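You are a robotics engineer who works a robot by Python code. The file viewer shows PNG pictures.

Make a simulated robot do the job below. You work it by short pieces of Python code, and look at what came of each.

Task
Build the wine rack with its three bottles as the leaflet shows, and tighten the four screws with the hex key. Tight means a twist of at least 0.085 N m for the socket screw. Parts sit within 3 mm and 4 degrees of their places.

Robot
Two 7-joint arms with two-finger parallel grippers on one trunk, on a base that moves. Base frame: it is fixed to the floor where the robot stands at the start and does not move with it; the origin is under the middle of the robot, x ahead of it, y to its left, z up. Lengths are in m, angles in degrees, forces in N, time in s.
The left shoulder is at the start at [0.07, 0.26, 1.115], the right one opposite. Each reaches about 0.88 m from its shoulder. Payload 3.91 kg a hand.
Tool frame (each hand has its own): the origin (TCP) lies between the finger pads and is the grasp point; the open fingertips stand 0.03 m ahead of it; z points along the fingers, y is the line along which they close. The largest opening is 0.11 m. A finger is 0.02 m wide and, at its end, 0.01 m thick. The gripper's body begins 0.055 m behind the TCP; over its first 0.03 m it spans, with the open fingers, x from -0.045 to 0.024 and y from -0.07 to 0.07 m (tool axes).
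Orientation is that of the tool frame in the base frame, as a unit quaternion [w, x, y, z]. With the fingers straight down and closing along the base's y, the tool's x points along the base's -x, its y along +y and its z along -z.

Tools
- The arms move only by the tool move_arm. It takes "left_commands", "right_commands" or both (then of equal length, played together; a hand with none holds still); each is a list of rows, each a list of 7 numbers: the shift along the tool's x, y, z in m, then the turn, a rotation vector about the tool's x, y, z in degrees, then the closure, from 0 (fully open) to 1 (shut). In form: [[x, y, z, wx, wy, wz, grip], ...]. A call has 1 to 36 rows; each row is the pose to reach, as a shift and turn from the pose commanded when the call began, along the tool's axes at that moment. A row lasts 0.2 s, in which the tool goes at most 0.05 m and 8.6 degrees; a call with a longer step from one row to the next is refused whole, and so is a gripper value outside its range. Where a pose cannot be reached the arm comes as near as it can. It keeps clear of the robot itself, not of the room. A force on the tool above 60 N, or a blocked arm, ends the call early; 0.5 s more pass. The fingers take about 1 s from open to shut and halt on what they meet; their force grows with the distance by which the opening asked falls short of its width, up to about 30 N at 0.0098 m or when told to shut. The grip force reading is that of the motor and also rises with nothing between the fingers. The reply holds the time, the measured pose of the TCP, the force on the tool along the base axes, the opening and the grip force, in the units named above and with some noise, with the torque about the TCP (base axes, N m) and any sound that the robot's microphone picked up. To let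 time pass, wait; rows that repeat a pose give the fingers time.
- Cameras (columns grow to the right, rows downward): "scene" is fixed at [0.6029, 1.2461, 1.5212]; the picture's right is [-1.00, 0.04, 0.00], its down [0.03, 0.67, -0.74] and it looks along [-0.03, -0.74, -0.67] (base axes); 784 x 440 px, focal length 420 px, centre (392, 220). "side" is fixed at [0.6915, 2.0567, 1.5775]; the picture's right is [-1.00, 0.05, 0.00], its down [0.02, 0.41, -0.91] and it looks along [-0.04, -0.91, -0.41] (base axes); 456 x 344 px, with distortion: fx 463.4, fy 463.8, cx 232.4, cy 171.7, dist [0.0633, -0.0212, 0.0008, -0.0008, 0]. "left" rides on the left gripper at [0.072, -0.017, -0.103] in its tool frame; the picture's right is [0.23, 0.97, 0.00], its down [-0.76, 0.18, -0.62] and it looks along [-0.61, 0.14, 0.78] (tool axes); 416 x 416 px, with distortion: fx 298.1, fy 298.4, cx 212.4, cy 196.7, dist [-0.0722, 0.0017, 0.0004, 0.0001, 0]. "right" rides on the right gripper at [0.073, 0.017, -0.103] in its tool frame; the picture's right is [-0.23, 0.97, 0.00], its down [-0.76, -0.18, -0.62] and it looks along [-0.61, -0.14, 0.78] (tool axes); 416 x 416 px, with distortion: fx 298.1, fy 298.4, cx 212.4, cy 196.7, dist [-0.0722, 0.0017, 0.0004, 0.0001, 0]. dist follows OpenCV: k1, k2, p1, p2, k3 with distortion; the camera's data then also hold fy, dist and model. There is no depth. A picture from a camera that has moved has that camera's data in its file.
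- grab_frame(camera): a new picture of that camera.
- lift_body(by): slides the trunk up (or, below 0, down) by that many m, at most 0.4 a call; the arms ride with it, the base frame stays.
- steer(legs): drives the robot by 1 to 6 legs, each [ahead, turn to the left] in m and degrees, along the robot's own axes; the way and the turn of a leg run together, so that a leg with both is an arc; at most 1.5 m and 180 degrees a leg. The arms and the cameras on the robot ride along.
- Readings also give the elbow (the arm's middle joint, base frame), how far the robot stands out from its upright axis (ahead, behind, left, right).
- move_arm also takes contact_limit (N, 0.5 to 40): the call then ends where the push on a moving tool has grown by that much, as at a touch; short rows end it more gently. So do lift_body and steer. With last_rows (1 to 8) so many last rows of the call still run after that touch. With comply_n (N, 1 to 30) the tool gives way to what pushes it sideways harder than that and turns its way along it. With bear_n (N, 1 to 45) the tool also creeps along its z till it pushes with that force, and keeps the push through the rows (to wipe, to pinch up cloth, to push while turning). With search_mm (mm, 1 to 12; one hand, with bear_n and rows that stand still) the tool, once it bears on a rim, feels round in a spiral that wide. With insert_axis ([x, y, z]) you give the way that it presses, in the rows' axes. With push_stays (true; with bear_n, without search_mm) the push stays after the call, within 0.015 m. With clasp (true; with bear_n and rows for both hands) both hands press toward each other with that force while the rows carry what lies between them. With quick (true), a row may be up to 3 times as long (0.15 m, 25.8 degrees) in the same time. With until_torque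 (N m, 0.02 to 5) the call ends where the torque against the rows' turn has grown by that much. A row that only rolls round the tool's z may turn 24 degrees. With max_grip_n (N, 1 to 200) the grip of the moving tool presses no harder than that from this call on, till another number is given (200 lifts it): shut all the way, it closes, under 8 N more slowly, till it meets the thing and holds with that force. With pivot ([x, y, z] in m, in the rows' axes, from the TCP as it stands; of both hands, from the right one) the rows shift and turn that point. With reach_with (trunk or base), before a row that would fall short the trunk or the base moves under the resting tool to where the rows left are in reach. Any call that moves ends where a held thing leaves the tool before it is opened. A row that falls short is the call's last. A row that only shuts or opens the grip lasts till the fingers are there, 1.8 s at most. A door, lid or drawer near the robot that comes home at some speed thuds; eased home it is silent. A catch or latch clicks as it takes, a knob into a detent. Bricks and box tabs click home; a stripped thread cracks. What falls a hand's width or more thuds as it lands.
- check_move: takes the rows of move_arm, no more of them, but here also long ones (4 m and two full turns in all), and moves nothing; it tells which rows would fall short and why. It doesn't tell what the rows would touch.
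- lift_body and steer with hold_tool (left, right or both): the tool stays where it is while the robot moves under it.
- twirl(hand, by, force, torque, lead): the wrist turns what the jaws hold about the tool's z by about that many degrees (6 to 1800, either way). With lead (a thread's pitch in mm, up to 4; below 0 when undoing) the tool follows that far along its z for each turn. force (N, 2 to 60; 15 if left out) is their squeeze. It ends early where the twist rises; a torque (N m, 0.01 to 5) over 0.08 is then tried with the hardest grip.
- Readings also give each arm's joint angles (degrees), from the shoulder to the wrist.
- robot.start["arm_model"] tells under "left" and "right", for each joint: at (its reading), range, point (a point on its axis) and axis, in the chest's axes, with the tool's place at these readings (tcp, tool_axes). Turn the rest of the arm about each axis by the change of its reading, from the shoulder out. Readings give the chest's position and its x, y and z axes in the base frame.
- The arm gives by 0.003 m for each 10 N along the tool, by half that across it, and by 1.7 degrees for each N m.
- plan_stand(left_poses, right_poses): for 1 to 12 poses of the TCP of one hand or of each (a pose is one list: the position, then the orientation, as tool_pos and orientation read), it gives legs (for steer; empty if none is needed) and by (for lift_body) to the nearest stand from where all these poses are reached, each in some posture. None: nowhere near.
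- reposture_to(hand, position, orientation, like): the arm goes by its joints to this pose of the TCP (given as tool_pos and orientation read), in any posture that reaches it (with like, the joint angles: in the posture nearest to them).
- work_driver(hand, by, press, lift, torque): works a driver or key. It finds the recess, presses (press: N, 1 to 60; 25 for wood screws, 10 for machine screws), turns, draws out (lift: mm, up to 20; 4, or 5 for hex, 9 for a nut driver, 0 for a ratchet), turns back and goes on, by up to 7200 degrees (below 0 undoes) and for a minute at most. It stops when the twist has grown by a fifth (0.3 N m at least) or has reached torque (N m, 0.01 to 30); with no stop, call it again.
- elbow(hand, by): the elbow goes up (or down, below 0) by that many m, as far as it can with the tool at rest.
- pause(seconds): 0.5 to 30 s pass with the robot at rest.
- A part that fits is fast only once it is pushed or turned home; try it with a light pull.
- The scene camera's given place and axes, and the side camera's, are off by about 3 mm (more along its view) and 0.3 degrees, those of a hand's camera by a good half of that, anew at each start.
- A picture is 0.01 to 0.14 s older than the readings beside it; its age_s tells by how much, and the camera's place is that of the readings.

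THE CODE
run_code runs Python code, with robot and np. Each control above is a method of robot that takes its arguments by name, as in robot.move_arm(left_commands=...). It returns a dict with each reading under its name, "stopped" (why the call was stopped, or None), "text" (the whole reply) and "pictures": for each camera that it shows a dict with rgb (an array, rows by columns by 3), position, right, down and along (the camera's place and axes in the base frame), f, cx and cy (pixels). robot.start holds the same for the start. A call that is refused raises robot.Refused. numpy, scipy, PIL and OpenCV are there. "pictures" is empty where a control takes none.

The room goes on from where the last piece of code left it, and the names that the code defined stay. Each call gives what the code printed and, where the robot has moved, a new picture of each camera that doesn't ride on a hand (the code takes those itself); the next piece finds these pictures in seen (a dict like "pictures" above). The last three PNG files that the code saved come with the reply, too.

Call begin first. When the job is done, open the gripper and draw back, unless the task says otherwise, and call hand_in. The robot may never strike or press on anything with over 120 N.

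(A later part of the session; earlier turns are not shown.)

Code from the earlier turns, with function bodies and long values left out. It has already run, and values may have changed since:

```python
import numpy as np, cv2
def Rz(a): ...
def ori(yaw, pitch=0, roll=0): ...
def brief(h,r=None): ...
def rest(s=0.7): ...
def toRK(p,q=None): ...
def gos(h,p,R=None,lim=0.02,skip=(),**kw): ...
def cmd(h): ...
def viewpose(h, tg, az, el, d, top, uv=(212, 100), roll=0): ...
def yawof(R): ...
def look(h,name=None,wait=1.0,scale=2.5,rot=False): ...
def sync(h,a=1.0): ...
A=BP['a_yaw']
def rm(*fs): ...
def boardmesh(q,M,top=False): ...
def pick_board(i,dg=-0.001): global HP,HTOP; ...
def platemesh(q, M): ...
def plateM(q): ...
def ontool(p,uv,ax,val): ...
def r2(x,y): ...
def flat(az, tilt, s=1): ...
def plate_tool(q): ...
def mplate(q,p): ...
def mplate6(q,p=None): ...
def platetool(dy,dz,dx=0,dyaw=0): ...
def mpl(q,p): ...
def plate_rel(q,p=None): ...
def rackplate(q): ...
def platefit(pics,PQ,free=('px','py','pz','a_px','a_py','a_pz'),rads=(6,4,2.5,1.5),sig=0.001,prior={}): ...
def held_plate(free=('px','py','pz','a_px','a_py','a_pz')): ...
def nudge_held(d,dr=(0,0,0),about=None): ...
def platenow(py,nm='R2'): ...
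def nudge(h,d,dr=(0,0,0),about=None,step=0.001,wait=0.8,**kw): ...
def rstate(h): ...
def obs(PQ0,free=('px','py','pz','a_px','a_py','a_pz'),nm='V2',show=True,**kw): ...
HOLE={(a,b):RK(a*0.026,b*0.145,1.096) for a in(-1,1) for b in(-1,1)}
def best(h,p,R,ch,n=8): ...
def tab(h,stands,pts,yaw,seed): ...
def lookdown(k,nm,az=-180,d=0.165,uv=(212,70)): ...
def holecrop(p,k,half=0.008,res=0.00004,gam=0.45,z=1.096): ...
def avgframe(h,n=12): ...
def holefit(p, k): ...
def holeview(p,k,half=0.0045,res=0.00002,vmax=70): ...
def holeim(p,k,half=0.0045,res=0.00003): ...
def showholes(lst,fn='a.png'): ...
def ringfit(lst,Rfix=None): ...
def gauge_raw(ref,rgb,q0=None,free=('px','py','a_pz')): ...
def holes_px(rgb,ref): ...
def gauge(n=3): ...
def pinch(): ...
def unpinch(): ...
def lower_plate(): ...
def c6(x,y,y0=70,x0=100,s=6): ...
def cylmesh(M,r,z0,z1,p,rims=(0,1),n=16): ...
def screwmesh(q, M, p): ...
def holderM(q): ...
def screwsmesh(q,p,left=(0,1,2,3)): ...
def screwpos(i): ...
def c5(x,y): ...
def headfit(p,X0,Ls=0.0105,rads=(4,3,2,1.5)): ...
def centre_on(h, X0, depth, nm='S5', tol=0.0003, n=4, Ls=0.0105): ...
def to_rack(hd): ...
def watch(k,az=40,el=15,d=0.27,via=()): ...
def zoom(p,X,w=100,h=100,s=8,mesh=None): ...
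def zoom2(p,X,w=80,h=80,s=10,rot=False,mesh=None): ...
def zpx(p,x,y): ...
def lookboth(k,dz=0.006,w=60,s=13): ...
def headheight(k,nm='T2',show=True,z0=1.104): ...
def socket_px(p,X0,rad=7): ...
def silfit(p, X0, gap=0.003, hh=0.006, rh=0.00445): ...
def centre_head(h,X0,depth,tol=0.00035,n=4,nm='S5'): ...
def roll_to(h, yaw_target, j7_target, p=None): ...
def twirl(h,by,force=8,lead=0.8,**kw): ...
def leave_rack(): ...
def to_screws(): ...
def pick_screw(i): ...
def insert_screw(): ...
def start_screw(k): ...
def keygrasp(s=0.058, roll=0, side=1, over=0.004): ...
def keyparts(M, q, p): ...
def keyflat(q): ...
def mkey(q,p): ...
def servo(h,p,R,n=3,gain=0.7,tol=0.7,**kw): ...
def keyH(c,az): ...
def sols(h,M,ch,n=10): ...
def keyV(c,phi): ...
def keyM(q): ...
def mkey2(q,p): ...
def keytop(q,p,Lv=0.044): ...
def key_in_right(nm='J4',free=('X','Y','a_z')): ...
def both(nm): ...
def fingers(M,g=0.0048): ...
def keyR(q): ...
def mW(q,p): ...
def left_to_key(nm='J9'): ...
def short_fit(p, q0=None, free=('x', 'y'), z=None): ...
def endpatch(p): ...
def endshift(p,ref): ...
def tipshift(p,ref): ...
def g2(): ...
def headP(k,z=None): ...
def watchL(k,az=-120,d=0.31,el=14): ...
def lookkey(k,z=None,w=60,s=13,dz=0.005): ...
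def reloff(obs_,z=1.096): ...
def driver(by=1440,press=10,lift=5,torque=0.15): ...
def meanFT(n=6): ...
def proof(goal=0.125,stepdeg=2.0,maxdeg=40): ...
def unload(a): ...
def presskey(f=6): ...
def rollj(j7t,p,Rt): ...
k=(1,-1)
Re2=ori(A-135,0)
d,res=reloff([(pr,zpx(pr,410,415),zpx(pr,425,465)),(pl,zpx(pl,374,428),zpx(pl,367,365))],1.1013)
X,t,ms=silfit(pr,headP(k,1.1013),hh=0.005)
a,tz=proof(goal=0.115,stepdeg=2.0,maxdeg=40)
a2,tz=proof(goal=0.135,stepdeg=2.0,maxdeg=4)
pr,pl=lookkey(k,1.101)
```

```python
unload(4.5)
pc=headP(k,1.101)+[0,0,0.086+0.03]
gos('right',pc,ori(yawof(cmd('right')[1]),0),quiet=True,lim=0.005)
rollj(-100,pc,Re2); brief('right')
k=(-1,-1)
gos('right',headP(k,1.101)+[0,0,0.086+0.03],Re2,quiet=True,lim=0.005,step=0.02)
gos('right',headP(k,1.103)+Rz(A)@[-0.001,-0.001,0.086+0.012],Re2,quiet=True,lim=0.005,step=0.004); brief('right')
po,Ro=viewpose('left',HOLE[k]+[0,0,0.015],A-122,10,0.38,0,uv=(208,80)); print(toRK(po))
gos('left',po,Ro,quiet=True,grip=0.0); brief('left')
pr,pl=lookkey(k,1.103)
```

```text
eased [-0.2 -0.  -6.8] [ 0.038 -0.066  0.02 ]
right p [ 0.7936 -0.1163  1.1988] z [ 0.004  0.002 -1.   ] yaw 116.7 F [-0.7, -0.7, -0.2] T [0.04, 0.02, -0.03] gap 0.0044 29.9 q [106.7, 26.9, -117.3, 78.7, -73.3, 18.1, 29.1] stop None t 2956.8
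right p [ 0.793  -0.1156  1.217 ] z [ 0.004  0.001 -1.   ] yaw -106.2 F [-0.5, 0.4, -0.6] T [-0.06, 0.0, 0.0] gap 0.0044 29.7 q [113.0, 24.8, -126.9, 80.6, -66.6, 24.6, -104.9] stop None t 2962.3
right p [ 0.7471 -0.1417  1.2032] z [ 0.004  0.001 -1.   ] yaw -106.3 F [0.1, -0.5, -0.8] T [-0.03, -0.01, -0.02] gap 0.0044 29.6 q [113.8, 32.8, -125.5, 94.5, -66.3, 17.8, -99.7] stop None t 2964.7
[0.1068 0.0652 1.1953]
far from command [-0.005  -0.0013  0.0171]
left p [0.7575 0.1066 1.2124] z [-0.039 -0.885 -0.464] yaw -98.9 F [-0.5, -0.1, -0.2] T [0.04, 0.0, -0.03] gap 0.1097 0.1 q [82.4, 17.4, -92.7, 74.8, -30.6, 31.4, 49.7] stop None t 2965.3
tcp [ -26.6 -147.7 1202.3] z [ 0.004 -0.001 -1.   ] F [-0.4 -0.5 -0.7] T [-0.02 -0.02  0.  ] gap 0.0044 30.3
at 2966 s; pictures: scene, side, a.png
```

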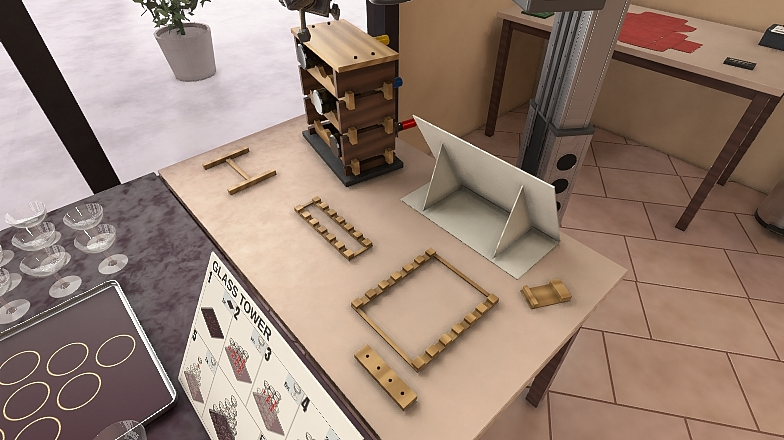

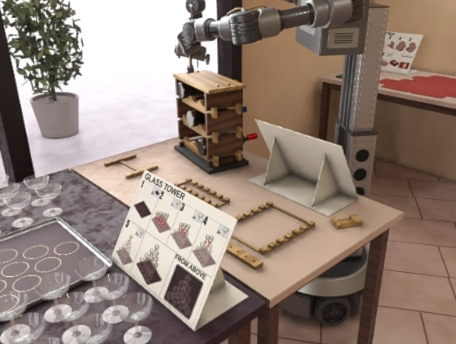

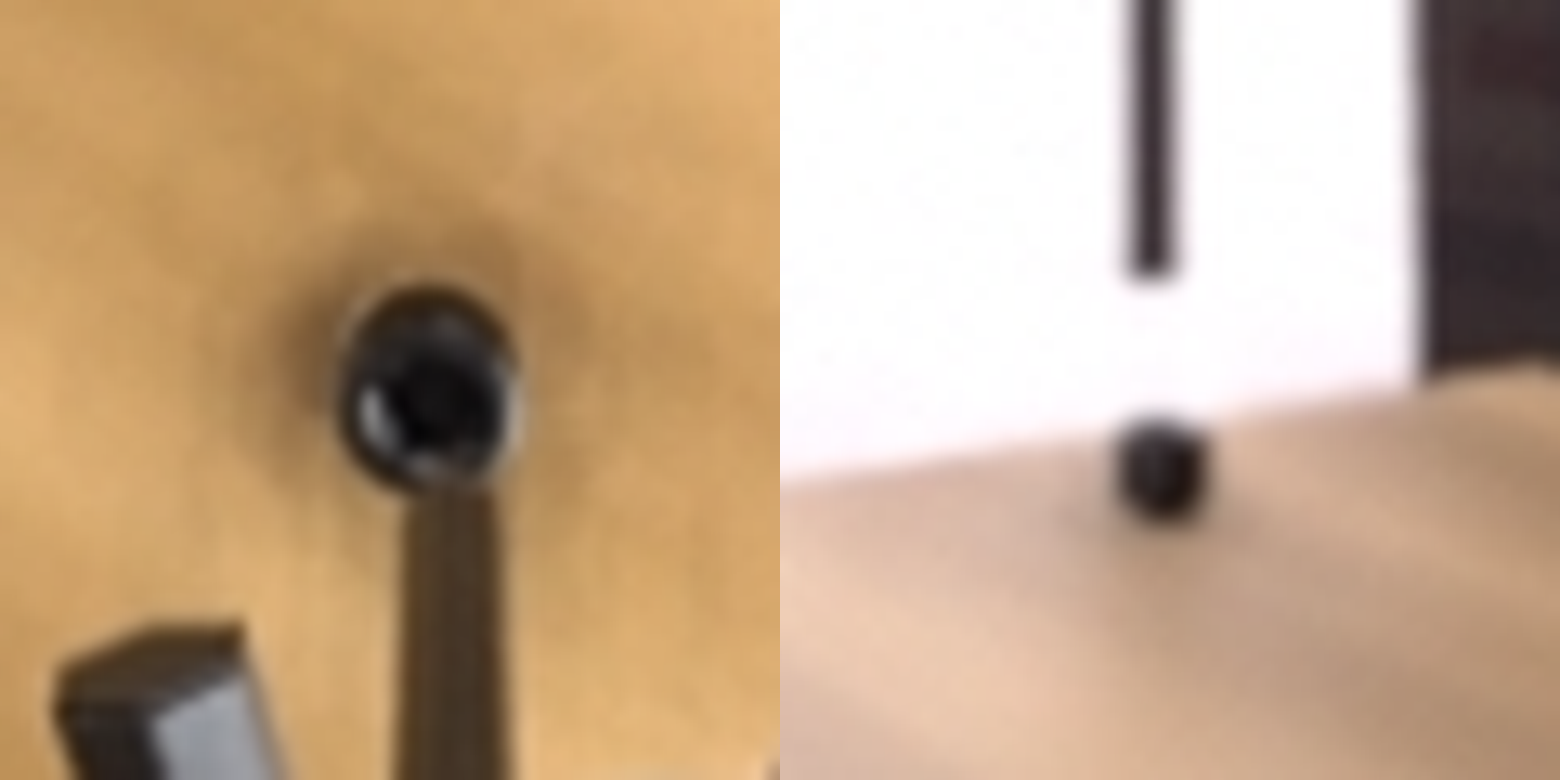

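```python
d,res=reloff([(pr,zpx(pr,431,405),zpx(pr,450,508)),(pl,zpx(pl,382,437),zpx(pl,371,274))],1.103); print(d,res)
assert np.abs(d[:2]).max()<6 and 8<d[2]<20
nudge('right',[-d[0]/1000*0.9,-d[1]/1000*0.9,-(d[2]-5.5)/1000],step=0.002)
pr,pl=lookkey(k,1.103)
X,t,ms=silfit(pr,headP(k,1.103),hh=0.005); print((toRK(X)*1000).round(1),(t*1000).round(2))
```

```text
[ 0.46 -0.9  14.3 ] [ 0.04 -0.03 -0.09  0.02]
tcp [ -28.1 -145.8 1191.5] z [ 0.004 -0.001 -1.   ] F [ 1.  -0.3 -1.1] T [-0.04 -0.03 -0.01] gap 0.0044 30.2
[ -27.2 -144.5 1103. ] [ 1.44 -0.59 88.46]
at 2969 s; pictures: scene, side, a.png
```

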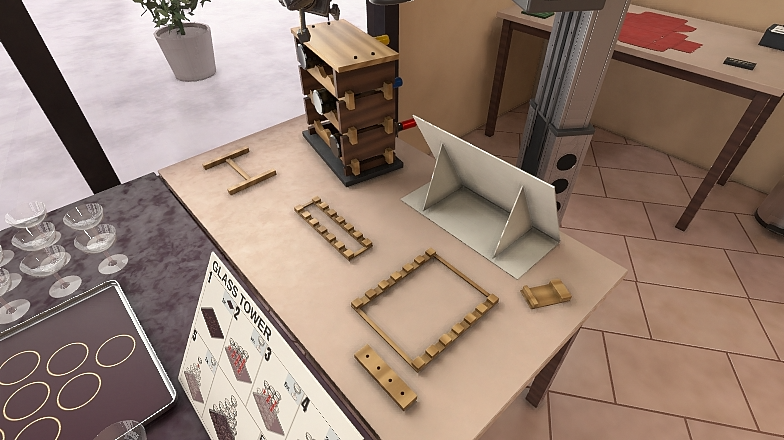

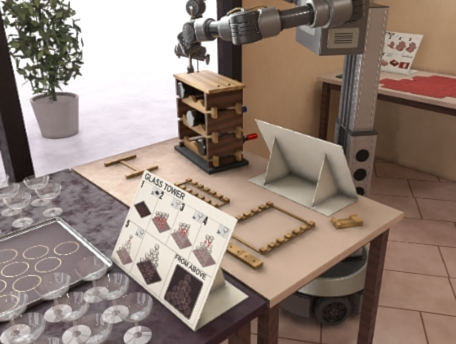

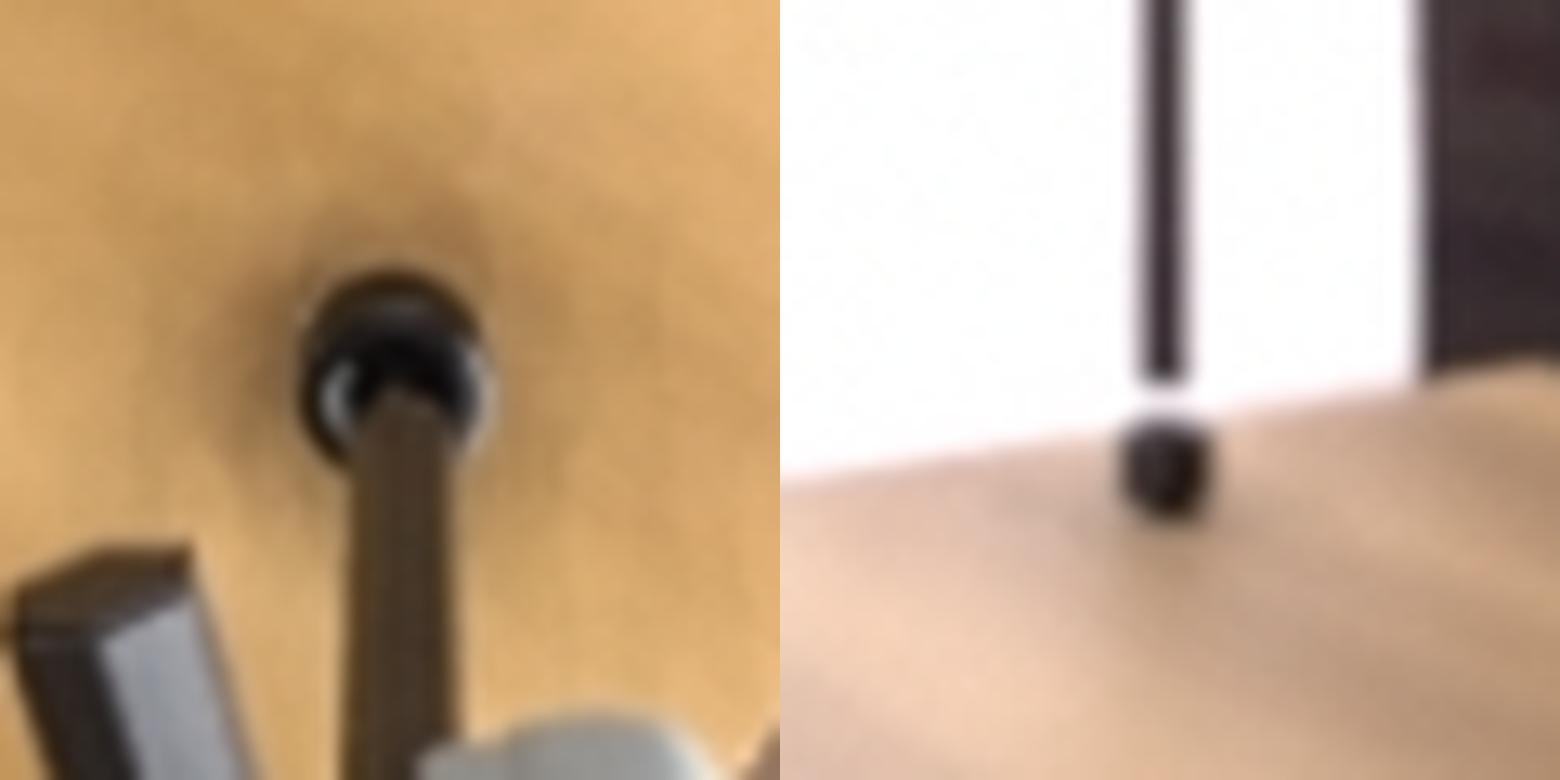

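```python
d,res=reloff([(pr,zpx(pr,396,390),zpx(pr,398,426)),(pl,zpx(pl,385,437),zpx(pl,385,378))],1.103); print(d,res)
r=driver(); print('turned',r['turned'])
pr,pl=lookkey(k,1.101)
```

```text
[ 0.13 -0.    5.19] [-0.05  0.03  0.1  -0.02]
turned: 131.0 | stopped: None
['right_contact_force: [-0.2, -0.4, 0.2]', 'right_ft_torque: [0.0, -0.02, -0.02]']
right p [ 0.7459 -0.1411  1.191 ] z [-0.     0.002 -1.   ] yaw 8.9 F [-0.4, 0.0, 0.2] T [-0.01, -0.02, -0.01] gap 0.0044 30.2 q [100.4, 36.8, -102.4, 91.2, -83.6, 8.1, 139.7] stop None t 3037.4
turned 131.0
tcp [ -27.7 -145.7 1190.6] z [ 0.001  0.    -1.   ] F [ 0.4 -0.2 -0.1] T [0. 0. 0.] gap 0.0044 30.6
at 3038 s; pictures: scene, side, a.png
```

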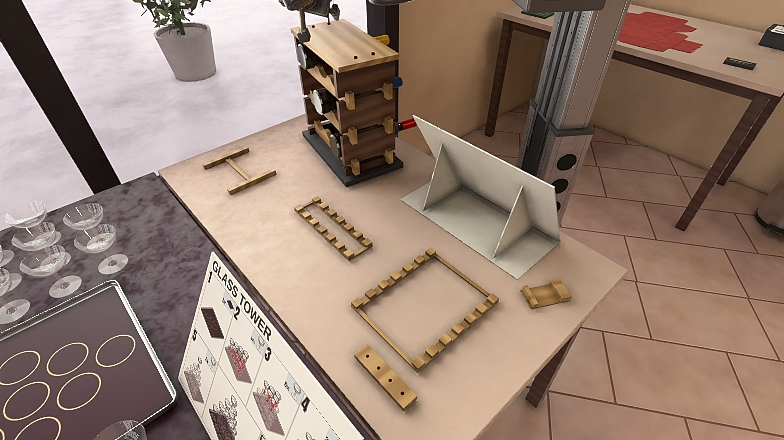

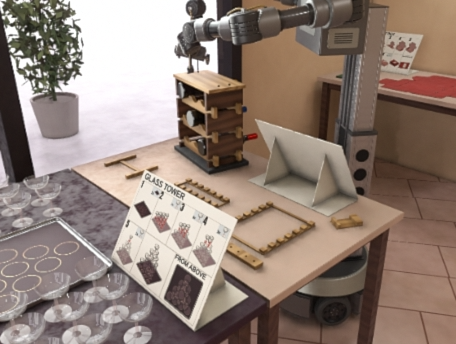

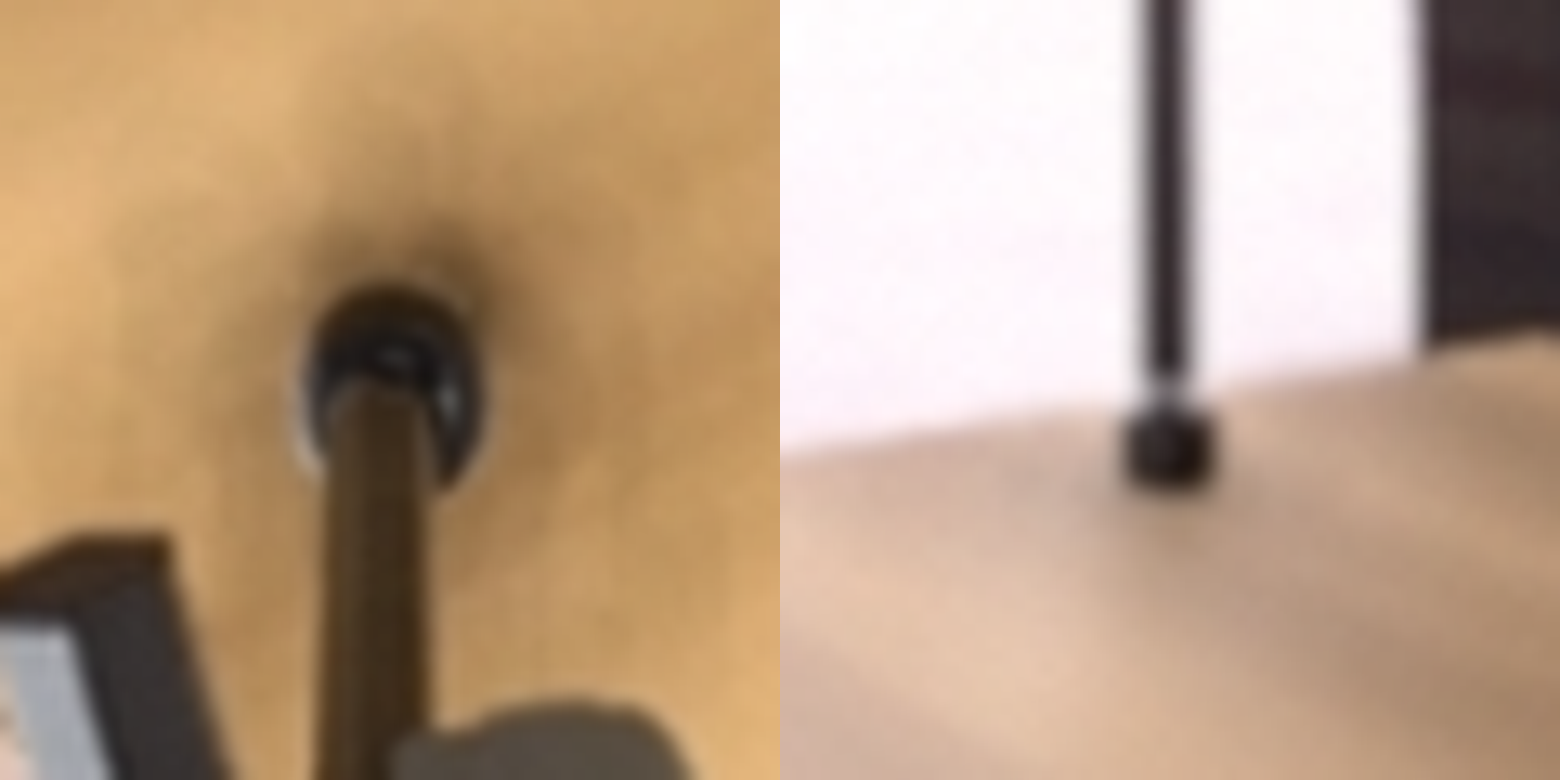

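```python
pc=cmd('right')[0]+[0,0,0.005]
gos('right',pc,ori(yawof(cmd('right')[1]),0),quiet=True,lim=0.005)
rollj(-100,pc,Re2); rest(0.5); brief('right')
pr,pl=lookkey(k,1.102)
X,t,ms=silfit(pr,headP(k,1.102),hh=0.005); print((toRK(X)*1000).round(1),(t*1000).round(2))
```

```text
right p [ 0.7469 -0.1404  1.1956] z [ 0.002 -0.003 -1.   ] yaw -106.3 F [0.2, 0.0, 0.0] T [0.03, -0.03, 0.03] gap 0.0044 29.7 q [112.7, 32.6, -125.4, 94.4, -66.1, 17.0, -99.3] stop None t 3046.8
tcp [ -26.1 -145.2 1196. ] z [ 0.    -0.004 -1.   ] F [-0.4  0.2  0.7] T [-0.03 -0.01  0.  ] gap 0.0044 30.6
[ -27.  -144.6 1102. ] [ 0.03 -1.37 93.98]
at 3047 s; pictures: scene, side, a.png
```

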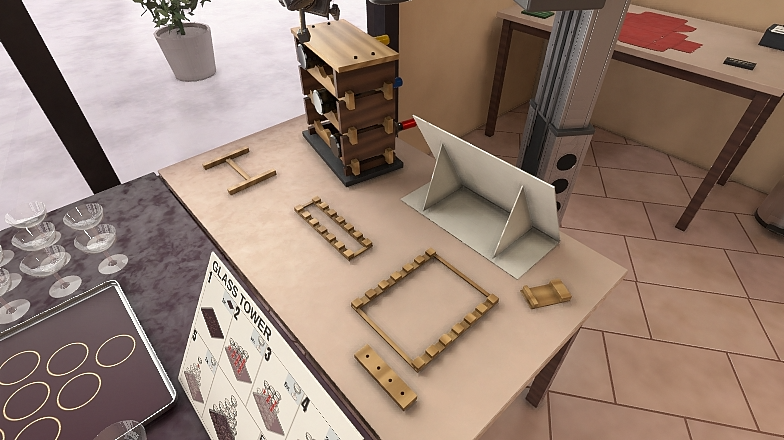

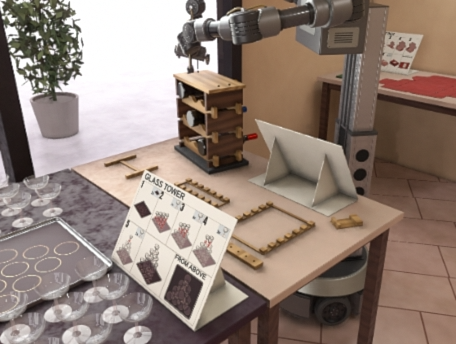

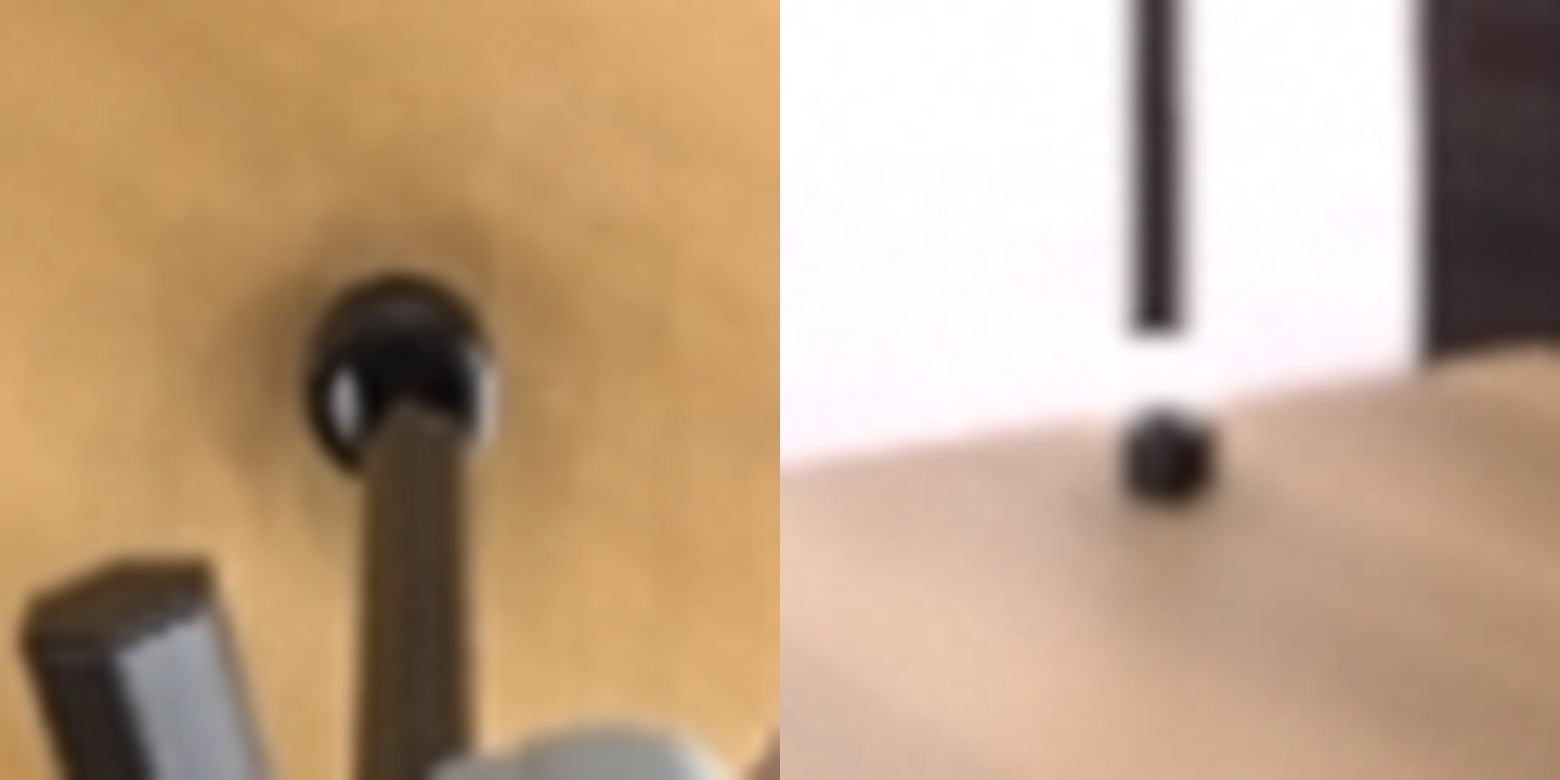

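```python
d,res=reloff([(pr,zpx(pr,402,392),zpx(pr,414,442)),(pl,zpx(pl,387,427),zpx(pl,377,329))],1.102); print(d,res)
nudge('right',[-d[0]/1000*0.8,-d[1]/1000*0.8,-(d[2]-6)/1000],step=0.001)
pr,pl=lookkey(k,1.102)
X,t,ms=silfit(pr,headP(k,1.102),hh=0.005); print((toRK(X)*1000).round(1),(t*1000).round(2))
if np.hypot(t[0]-0.0007,t[1]+0.0004)<0.0012:
    r=driver(); print('turned',r['turned'])
    pr,pl=lookkey(k,1.101)
```

```text
[ 0.98 -0.1   8.86] [ 0.01 -0.   -0.02  0.  ]
tcp [ -28.3 -146.6 1191.8] z [-0.    -0.004 -1.   ] F [ 0.  -0.1  0.4] T [ 0.02  0.01 -0.02] gap 0.0044 30.6
[ -27.6 -146.8 1102. ] [ 0.64  0.39 89.79]
turned: 0.0
stopped: the bit has found no recess | stopped: the bit has found no recess
['right_contact_force: [-0.5, 0.0, 5.1]', 'right_ft_torque: [-0.04, 0.04, 0.02]']
right p [ 0.7463 -0.1402  1.1869] z [ 0.002  0.001 -1.   ] yaw -107.2 F [0.7, 0.5, 5.0] T [-0.02, 0.02, -0.01] gap 0.0044 29.5 q [111.4, 32.8, -125.2, 94.2, -65.5, 16.1, -98.5] stop None t 3095.3
turned 0.0
tcp [ -26.9 -144.7 1186.8] z [ 0.002 -0.    -1.   ] F [-0.5  0.3  5.6] T [-0.03  0.03  0.01] gap 0.0044 29.5
at 3096 s; pictures: scene, side, a.png
```

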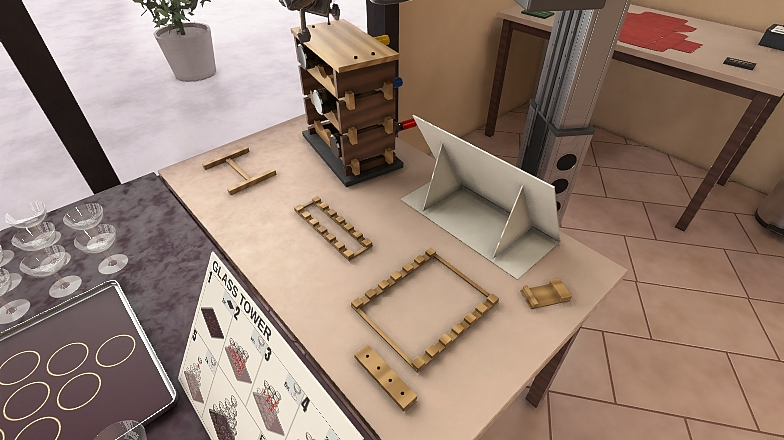

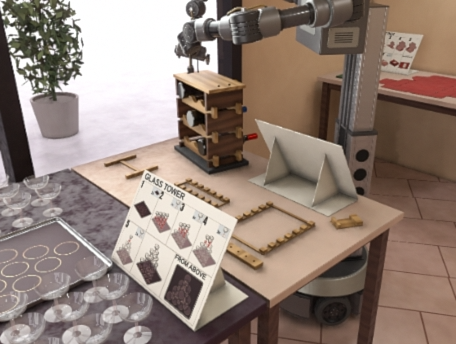

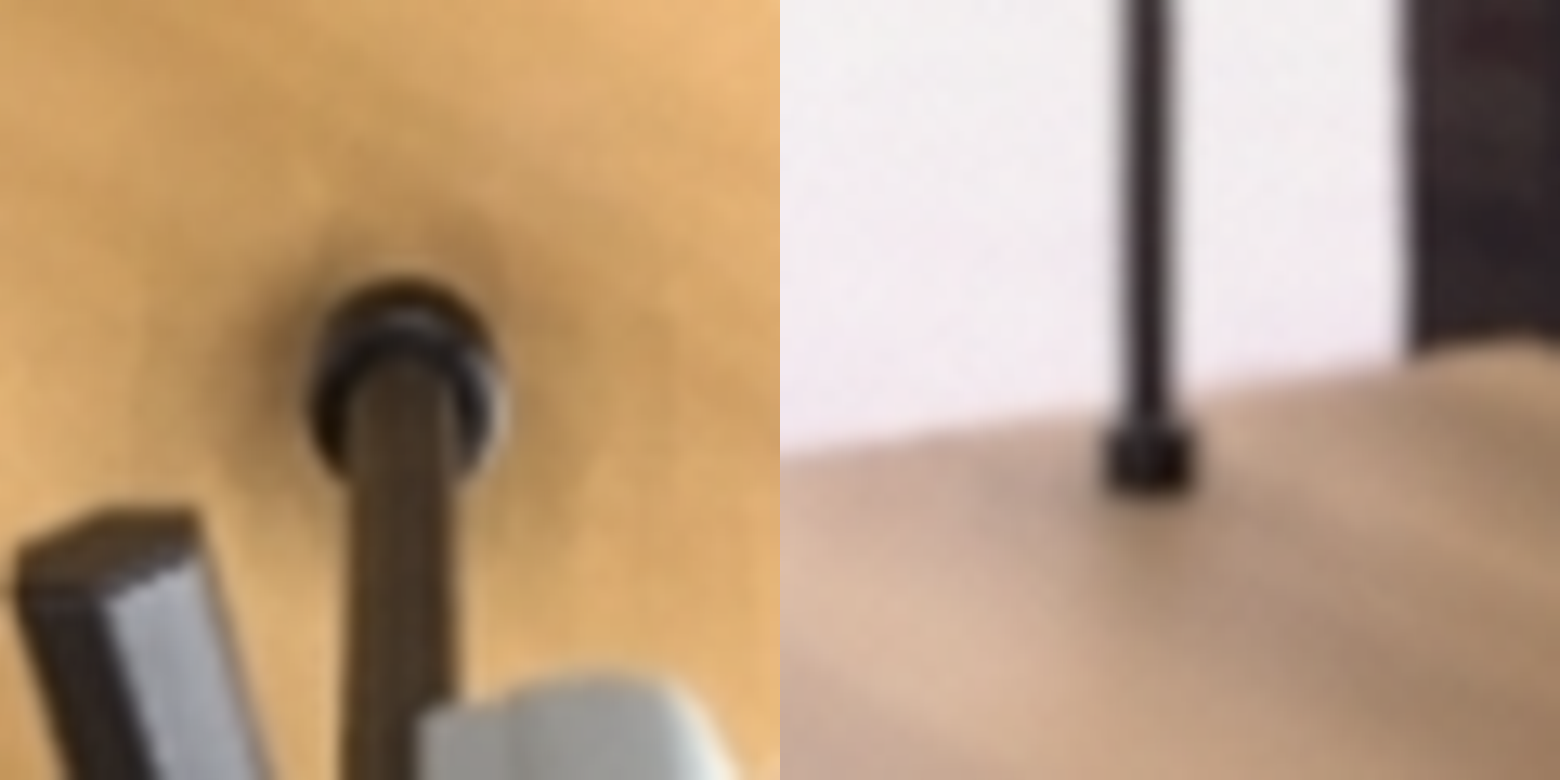

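```python
nudge('right',[0,0,0.0065],step=0.002)
pr,pl=lookkey(k,1.101)
X,t,ms=silfit(pr,headP(k,1.1015),hh=0.005); print((toRK(X)*1000).round(1),(t*1000).round(2))
if np.hypot(t[0]-0.0007,t[1]+0.0004)<0.0012:
    r=driver(); print('turned',r['turned'])
    pr,pl=lookkey(k,1.101)
```

```text
tcp [ -28.8 -145.2 1190. ] z [ 0.002  0.001 -1.   ] F [-0.6 -0.4 -0.1] T [-0.01 -0.03  0.04] gap 0.0044 30.1
[ -27.6 -144.4 1101.5] [ 1.29  0.2  88.49]
turned: 189.0
stopped: the twist has grown | stopped: the twist has grown
['right_contact_force: [-0.6, 0.2, 0.8]', 'right_ft_torque: [0.03, 0.07, 0.02]']
right p [ 0.7473 -0.1395  1.1833] z [ 0.004  0.006 -1.   ] yaw -133.1 F [-1.5, -1.0, 0.7] T [0.01, 0.04, -0.01] gap 0.0044 30.3 q [105.8, 35.2, -114.7, 92.8, -73.5, 11.9, -75.6] stop None t 3129.7
turned 189.0
tcp [ -25.9 -144.9 1183.5] z [ 0.007  0.002 -1.   ] F [-0.6  0.2  0.9] T [0.04 0.06 0.01] gap 0.0044 30.5
at 3130 s; pictures: scene, side, a.png
```

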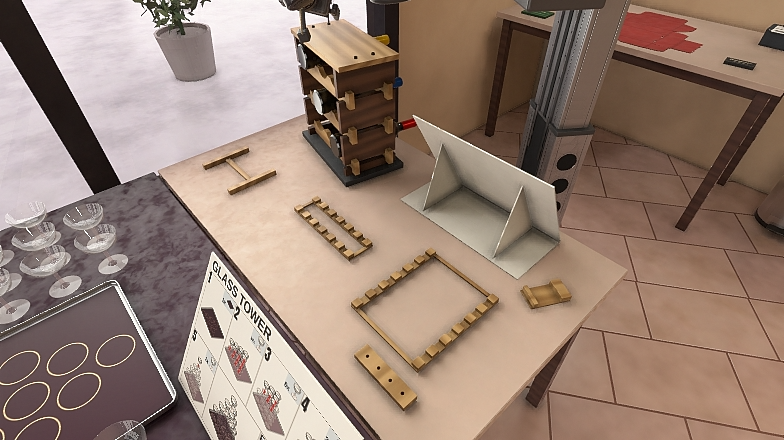

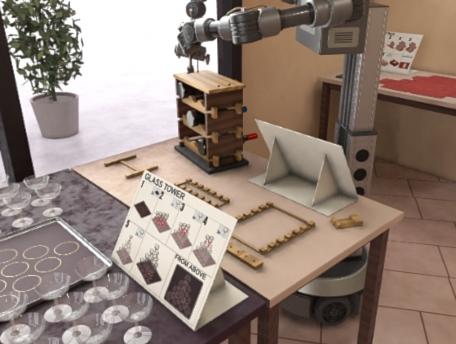

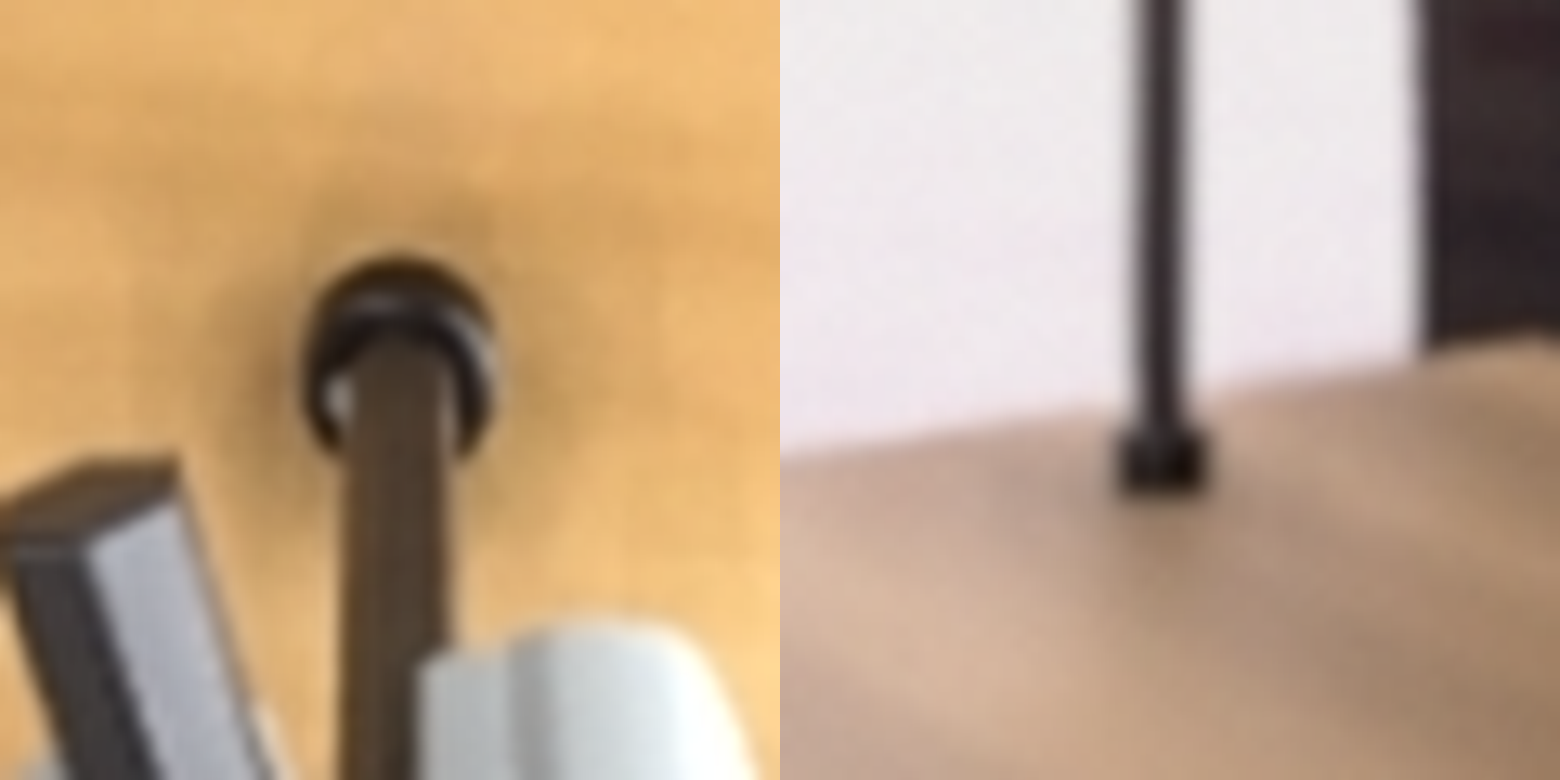

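```python
presskey()
a,tz=proof(goal=0.122,stepdeg=2.0,maxdeg=40); print(a,tz); brief('right')
pr,pl=lookkey(k,1.101)
```

```text
0.0 [-0.6 -0.4 -0.7] [ 0.028 -0.016  0.006]
0.8 [-0.9 -0.3 -2.8] [ 0.04   0.013 -0.014]
0.8 [-1.4  0.4 -5. ] [0.077 0.046 0.01 ]
0.7 [-0.5 -0.5 -6.6] [-0.008 -0.083  0.02 ]
start F [-1.1 -0.5 -6.6] T [0.005 0.007 0.007]
2.0 yaw 1.9 F [ 0.7 -0.2 -3.9] T [ 0.016 -0.027 -0.009] gap 0.0044 []
4.0 yaw 4.0 F [-0.8  0.2 -5. ] T [-0.026 -0.013 -0.027] gap 0.0044 []
6.0 yaw 5.9 F [ 0.9  1.1 -7. ] T [-0.005 -0.017 -0.025] gap 0.0044 []
8.0 yaw 7.8 F [ 0.4  2.2 -7. ] T [ 0.029 -0.018 -0.009] gap 0.0044 []
10.0 yaw 9.6 F [-0.4  1.4 -7.1] T [ 0.082 -0.018 -0.088] gap 0.0044 []
11.0 yaw 10.6 F [-0.6 -0.2 -7.2] T [-0.058 -0.025 -0.139] gap 0.0044 []
held: T [-0.077 -0.024 -0.109]
12.0 yaw 11.7 F [-0.6  0.1 -5. ] T [-0.055  0.005 -0.149] gap 0.0044 []
held: T [-0.029  0.003 -0.13 ]
12.0 0.1297647514763297
right p [ 0.7475 -0.1391  1.1841] z [ 0.01   0.003 -1.   ] yaw -144.8 F [-0.8, -0.7, 5.5] T [-0.07, -0.03, 0.12] gap 0.0044 30.4 q [105.3, 35.2, -114.5, 92.8, -73.4, 11.4, -63.8] stop None t 3169.4
tcp [ -25.9 -144.4 1184.1] z [ 0.009 -0.001 -1.   ] F [-0.5  1.3  4.9] T [-0.03 -0.01  0.1 ] gap 0.0044 29.7
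at 3170 s; pictures: scene, side, a.png
```

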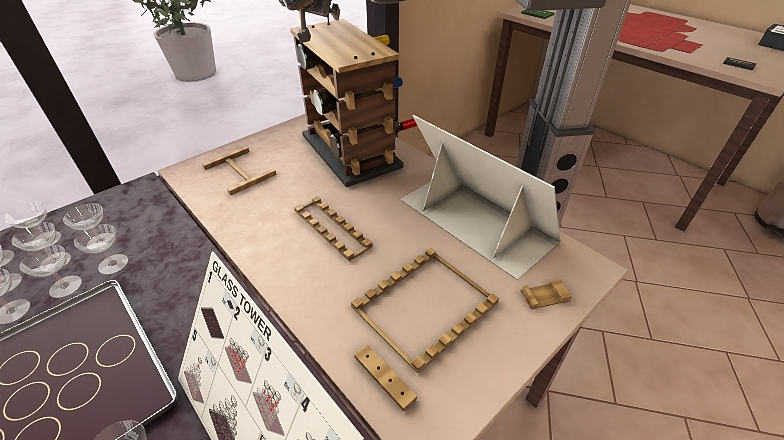

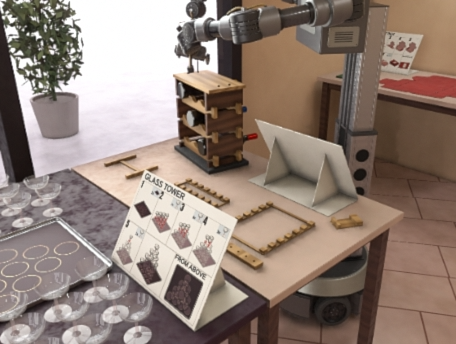

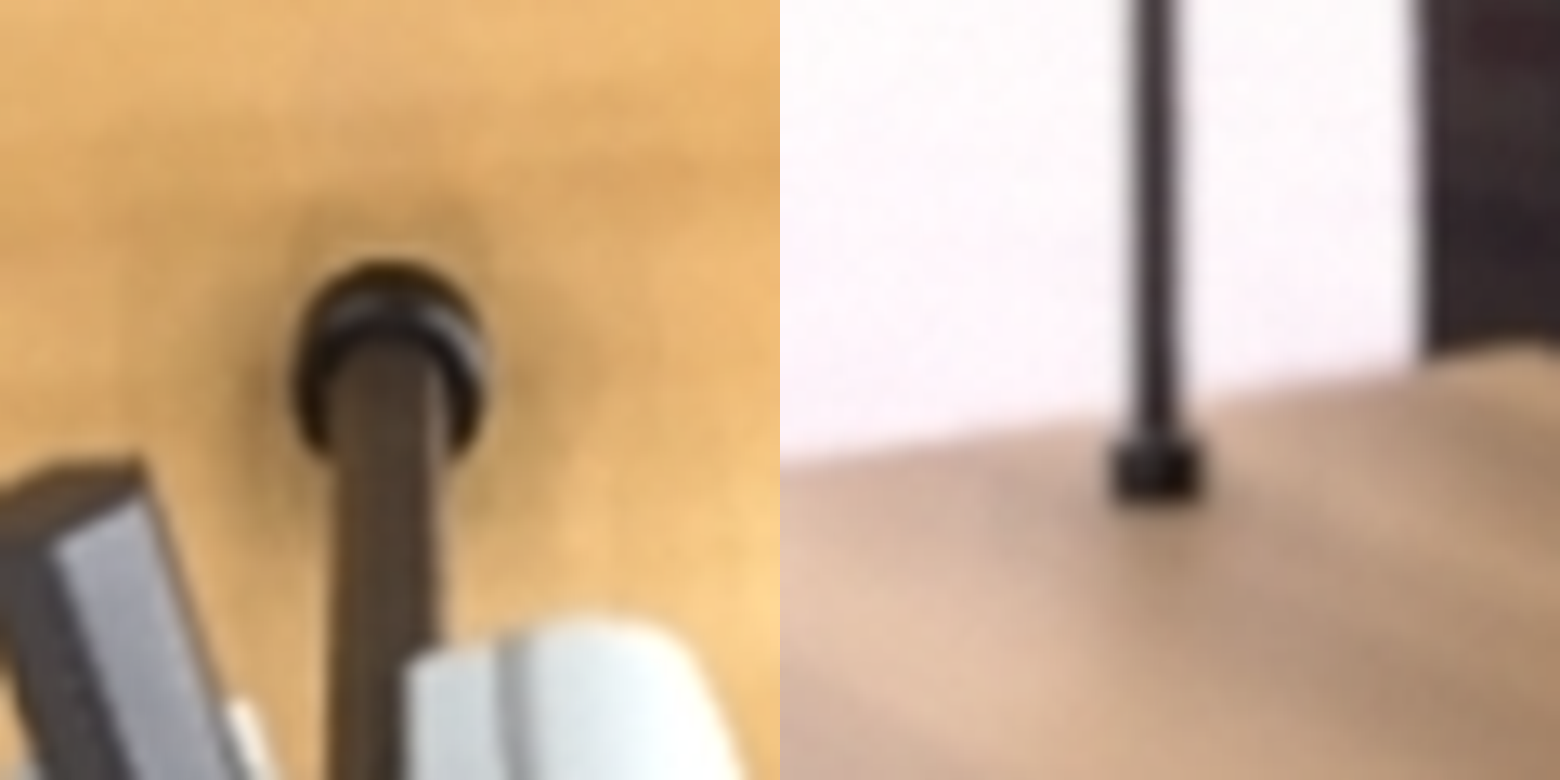

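```python
unload(4.5)
def tokey(kk,Rt,j7t=-100,off=(0,0)):
    global k
    pc=cmd('right')[0].copy(); pc[2]=1.101+0.086+0.03
    gos('right',pc,ori(yawof(cmd('right')[1]),0),quiet=True,lim=0.005)
    k=kk
    gos('right',headP(k,1.101)+[0,0,0.086+0.03],cmd('right')[1],quiet=True,lim=0.005,step=0.02)
    rollj(j7t,cmd('right')[0],Rt)
    gos('right',headP(k,1.101)+Rz(A)@[off[0],off[1],0.086+0.006],Rt,quiet=True,lim=0.005,step=0.004); rest(0.6); brief('right')
def autoaim(n=3):
    for i in range(n):
        pr=look('right','U1',scale=0,wait=0.5)
        X,t,ms=silfit(pr,headP(k,1.101),hh=0.005)
        e=t[:2]-np.array([0.0008,-0.0003]); print('head in tool',(t*1000).round(2))
        if np.hypot(*e)<0.0005: break
        dw=Rz(A).T@(pr['tool'][1]@np.r_[e,0]); nudge('right',[dw[0]*0.8,dw[1]*0.8,0])
po,Ro=viewpose('left',HOLE[(1,-1)]+[0,0,0.015],A-118,10,0.37,0,uv=(208,80)); sync('left'); gos('left',po,Ro,quiet=True,grip=0.0)
tokey((1,-1),Re2,off=(-0.001,-0.0015)); autoaim()
pr,pl=lookkey(k,1.101)
```

```text
eased [ 0.8 -0.5 -7.4] [-0.031 -0.065  0.02 ]
right p [ 0.7471 -0.1404  1.1972] z [ 0.01   0.008 -1.   ] yaw -140.7 F [0.5, 0.5, -0.3] T [0.02, -0.01, -0.01] gap 0.0044 29.6 q [109.7, 34.4, -119.6, 93.7, -70.2, 14.7, -66.7] stop None t 3175.3
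right p [ 0.7902 -0.1174  1.1921] z [ 0.005  0.004 -1.   ] yaw -106.3 F [-0.1, -0.4, 0.2] T [0.02, 0.0, 0.02] gap 0.0044 30.4 q [110.2, 25.5, -127.1, 81.6, -64.3, 21.7, -103.8] stop None t 3181.8
head in tool [ 2.53  0.04 91.54]
head in tool [ 0.17  0.01 91.21]
head in tool [ 2.56 -0.87 90.5 ]
tcp [  23.7 -145.7 1192. ] z [ 0.007 -0.001 -1.   ] F [ 0.3 -0.1  0.3] T [-0.03  0.01  0.  ] gap 0.0044 29.9
at 3189 s; pictures: scene, side, a.png
```

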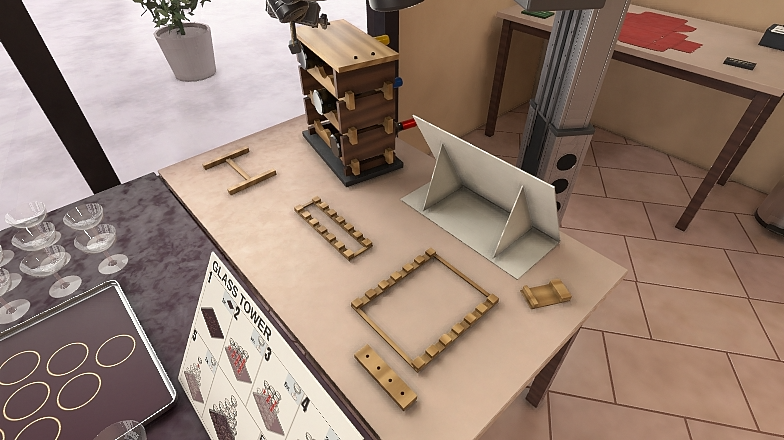

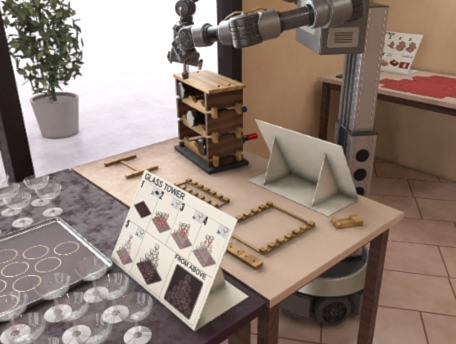

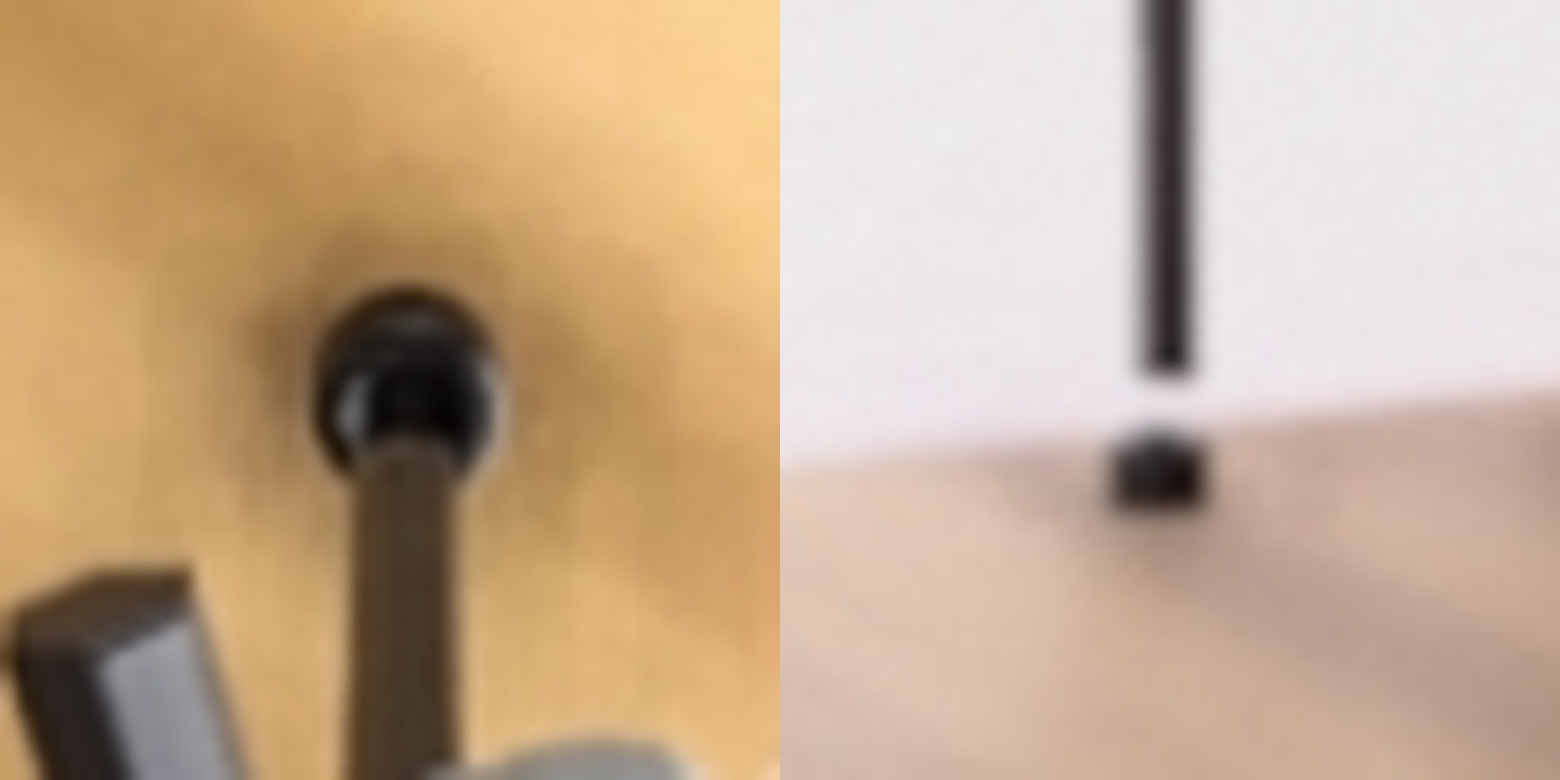

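```python
d,res=reloff([(pr,zpx(pr,406,405),zpx(pr,404,474)),(pl,zpx(pl,379,444),zpx(pl,388,372))],1.101); print(d,res)
nudge('right',[-d[0]/1000*0.7,-d[1]/1000*0.7,0],step=0.001)
r=driver(by=120,torque=0.12); print('turned',r['turned'])
if r['stopped']=='the twist has grown':
    presskey(); a,tz=proof(goal=0.115,stepdeg=2.0,maxdeg=30); print(a,tz); brief('right')
pr,pl=lookkey(k,1.101)
```

```text
[-1.17 -0.57  6.05] [-0.02  0.01  0.04 -0.01]
turned: 0.0
stopped: the bit has found no recess | stopped: the bit has found no recess
['right_contact_force: [-0.4, -0.3, 1.1]', 'right_ft_torque: [-0.01, 0.04, 0.02]']
right p [ 0.7894 -0.1189  1.188 ] z [ 0.041 -0.011 -0.999] yaw -154.6 F [0.0, -0.7, 1.3] T [-0.04, 0.0, -0.01] gap 0.0044 30.1 q [106.1, 28.1, -118.0, 82.0, -71.0, 14.4, -57.5] stop None t 3252.9
turned 0.0
tcp [  21.9 -147.6 1187.6] z [ 0.032 -0.028 -0.999] F [ 0.6 -0.3  1.3] T [-0.01 -0.02  0.01] gap 0.0044 30.2
at 3254 s; pictures: scene, side, a.png
```

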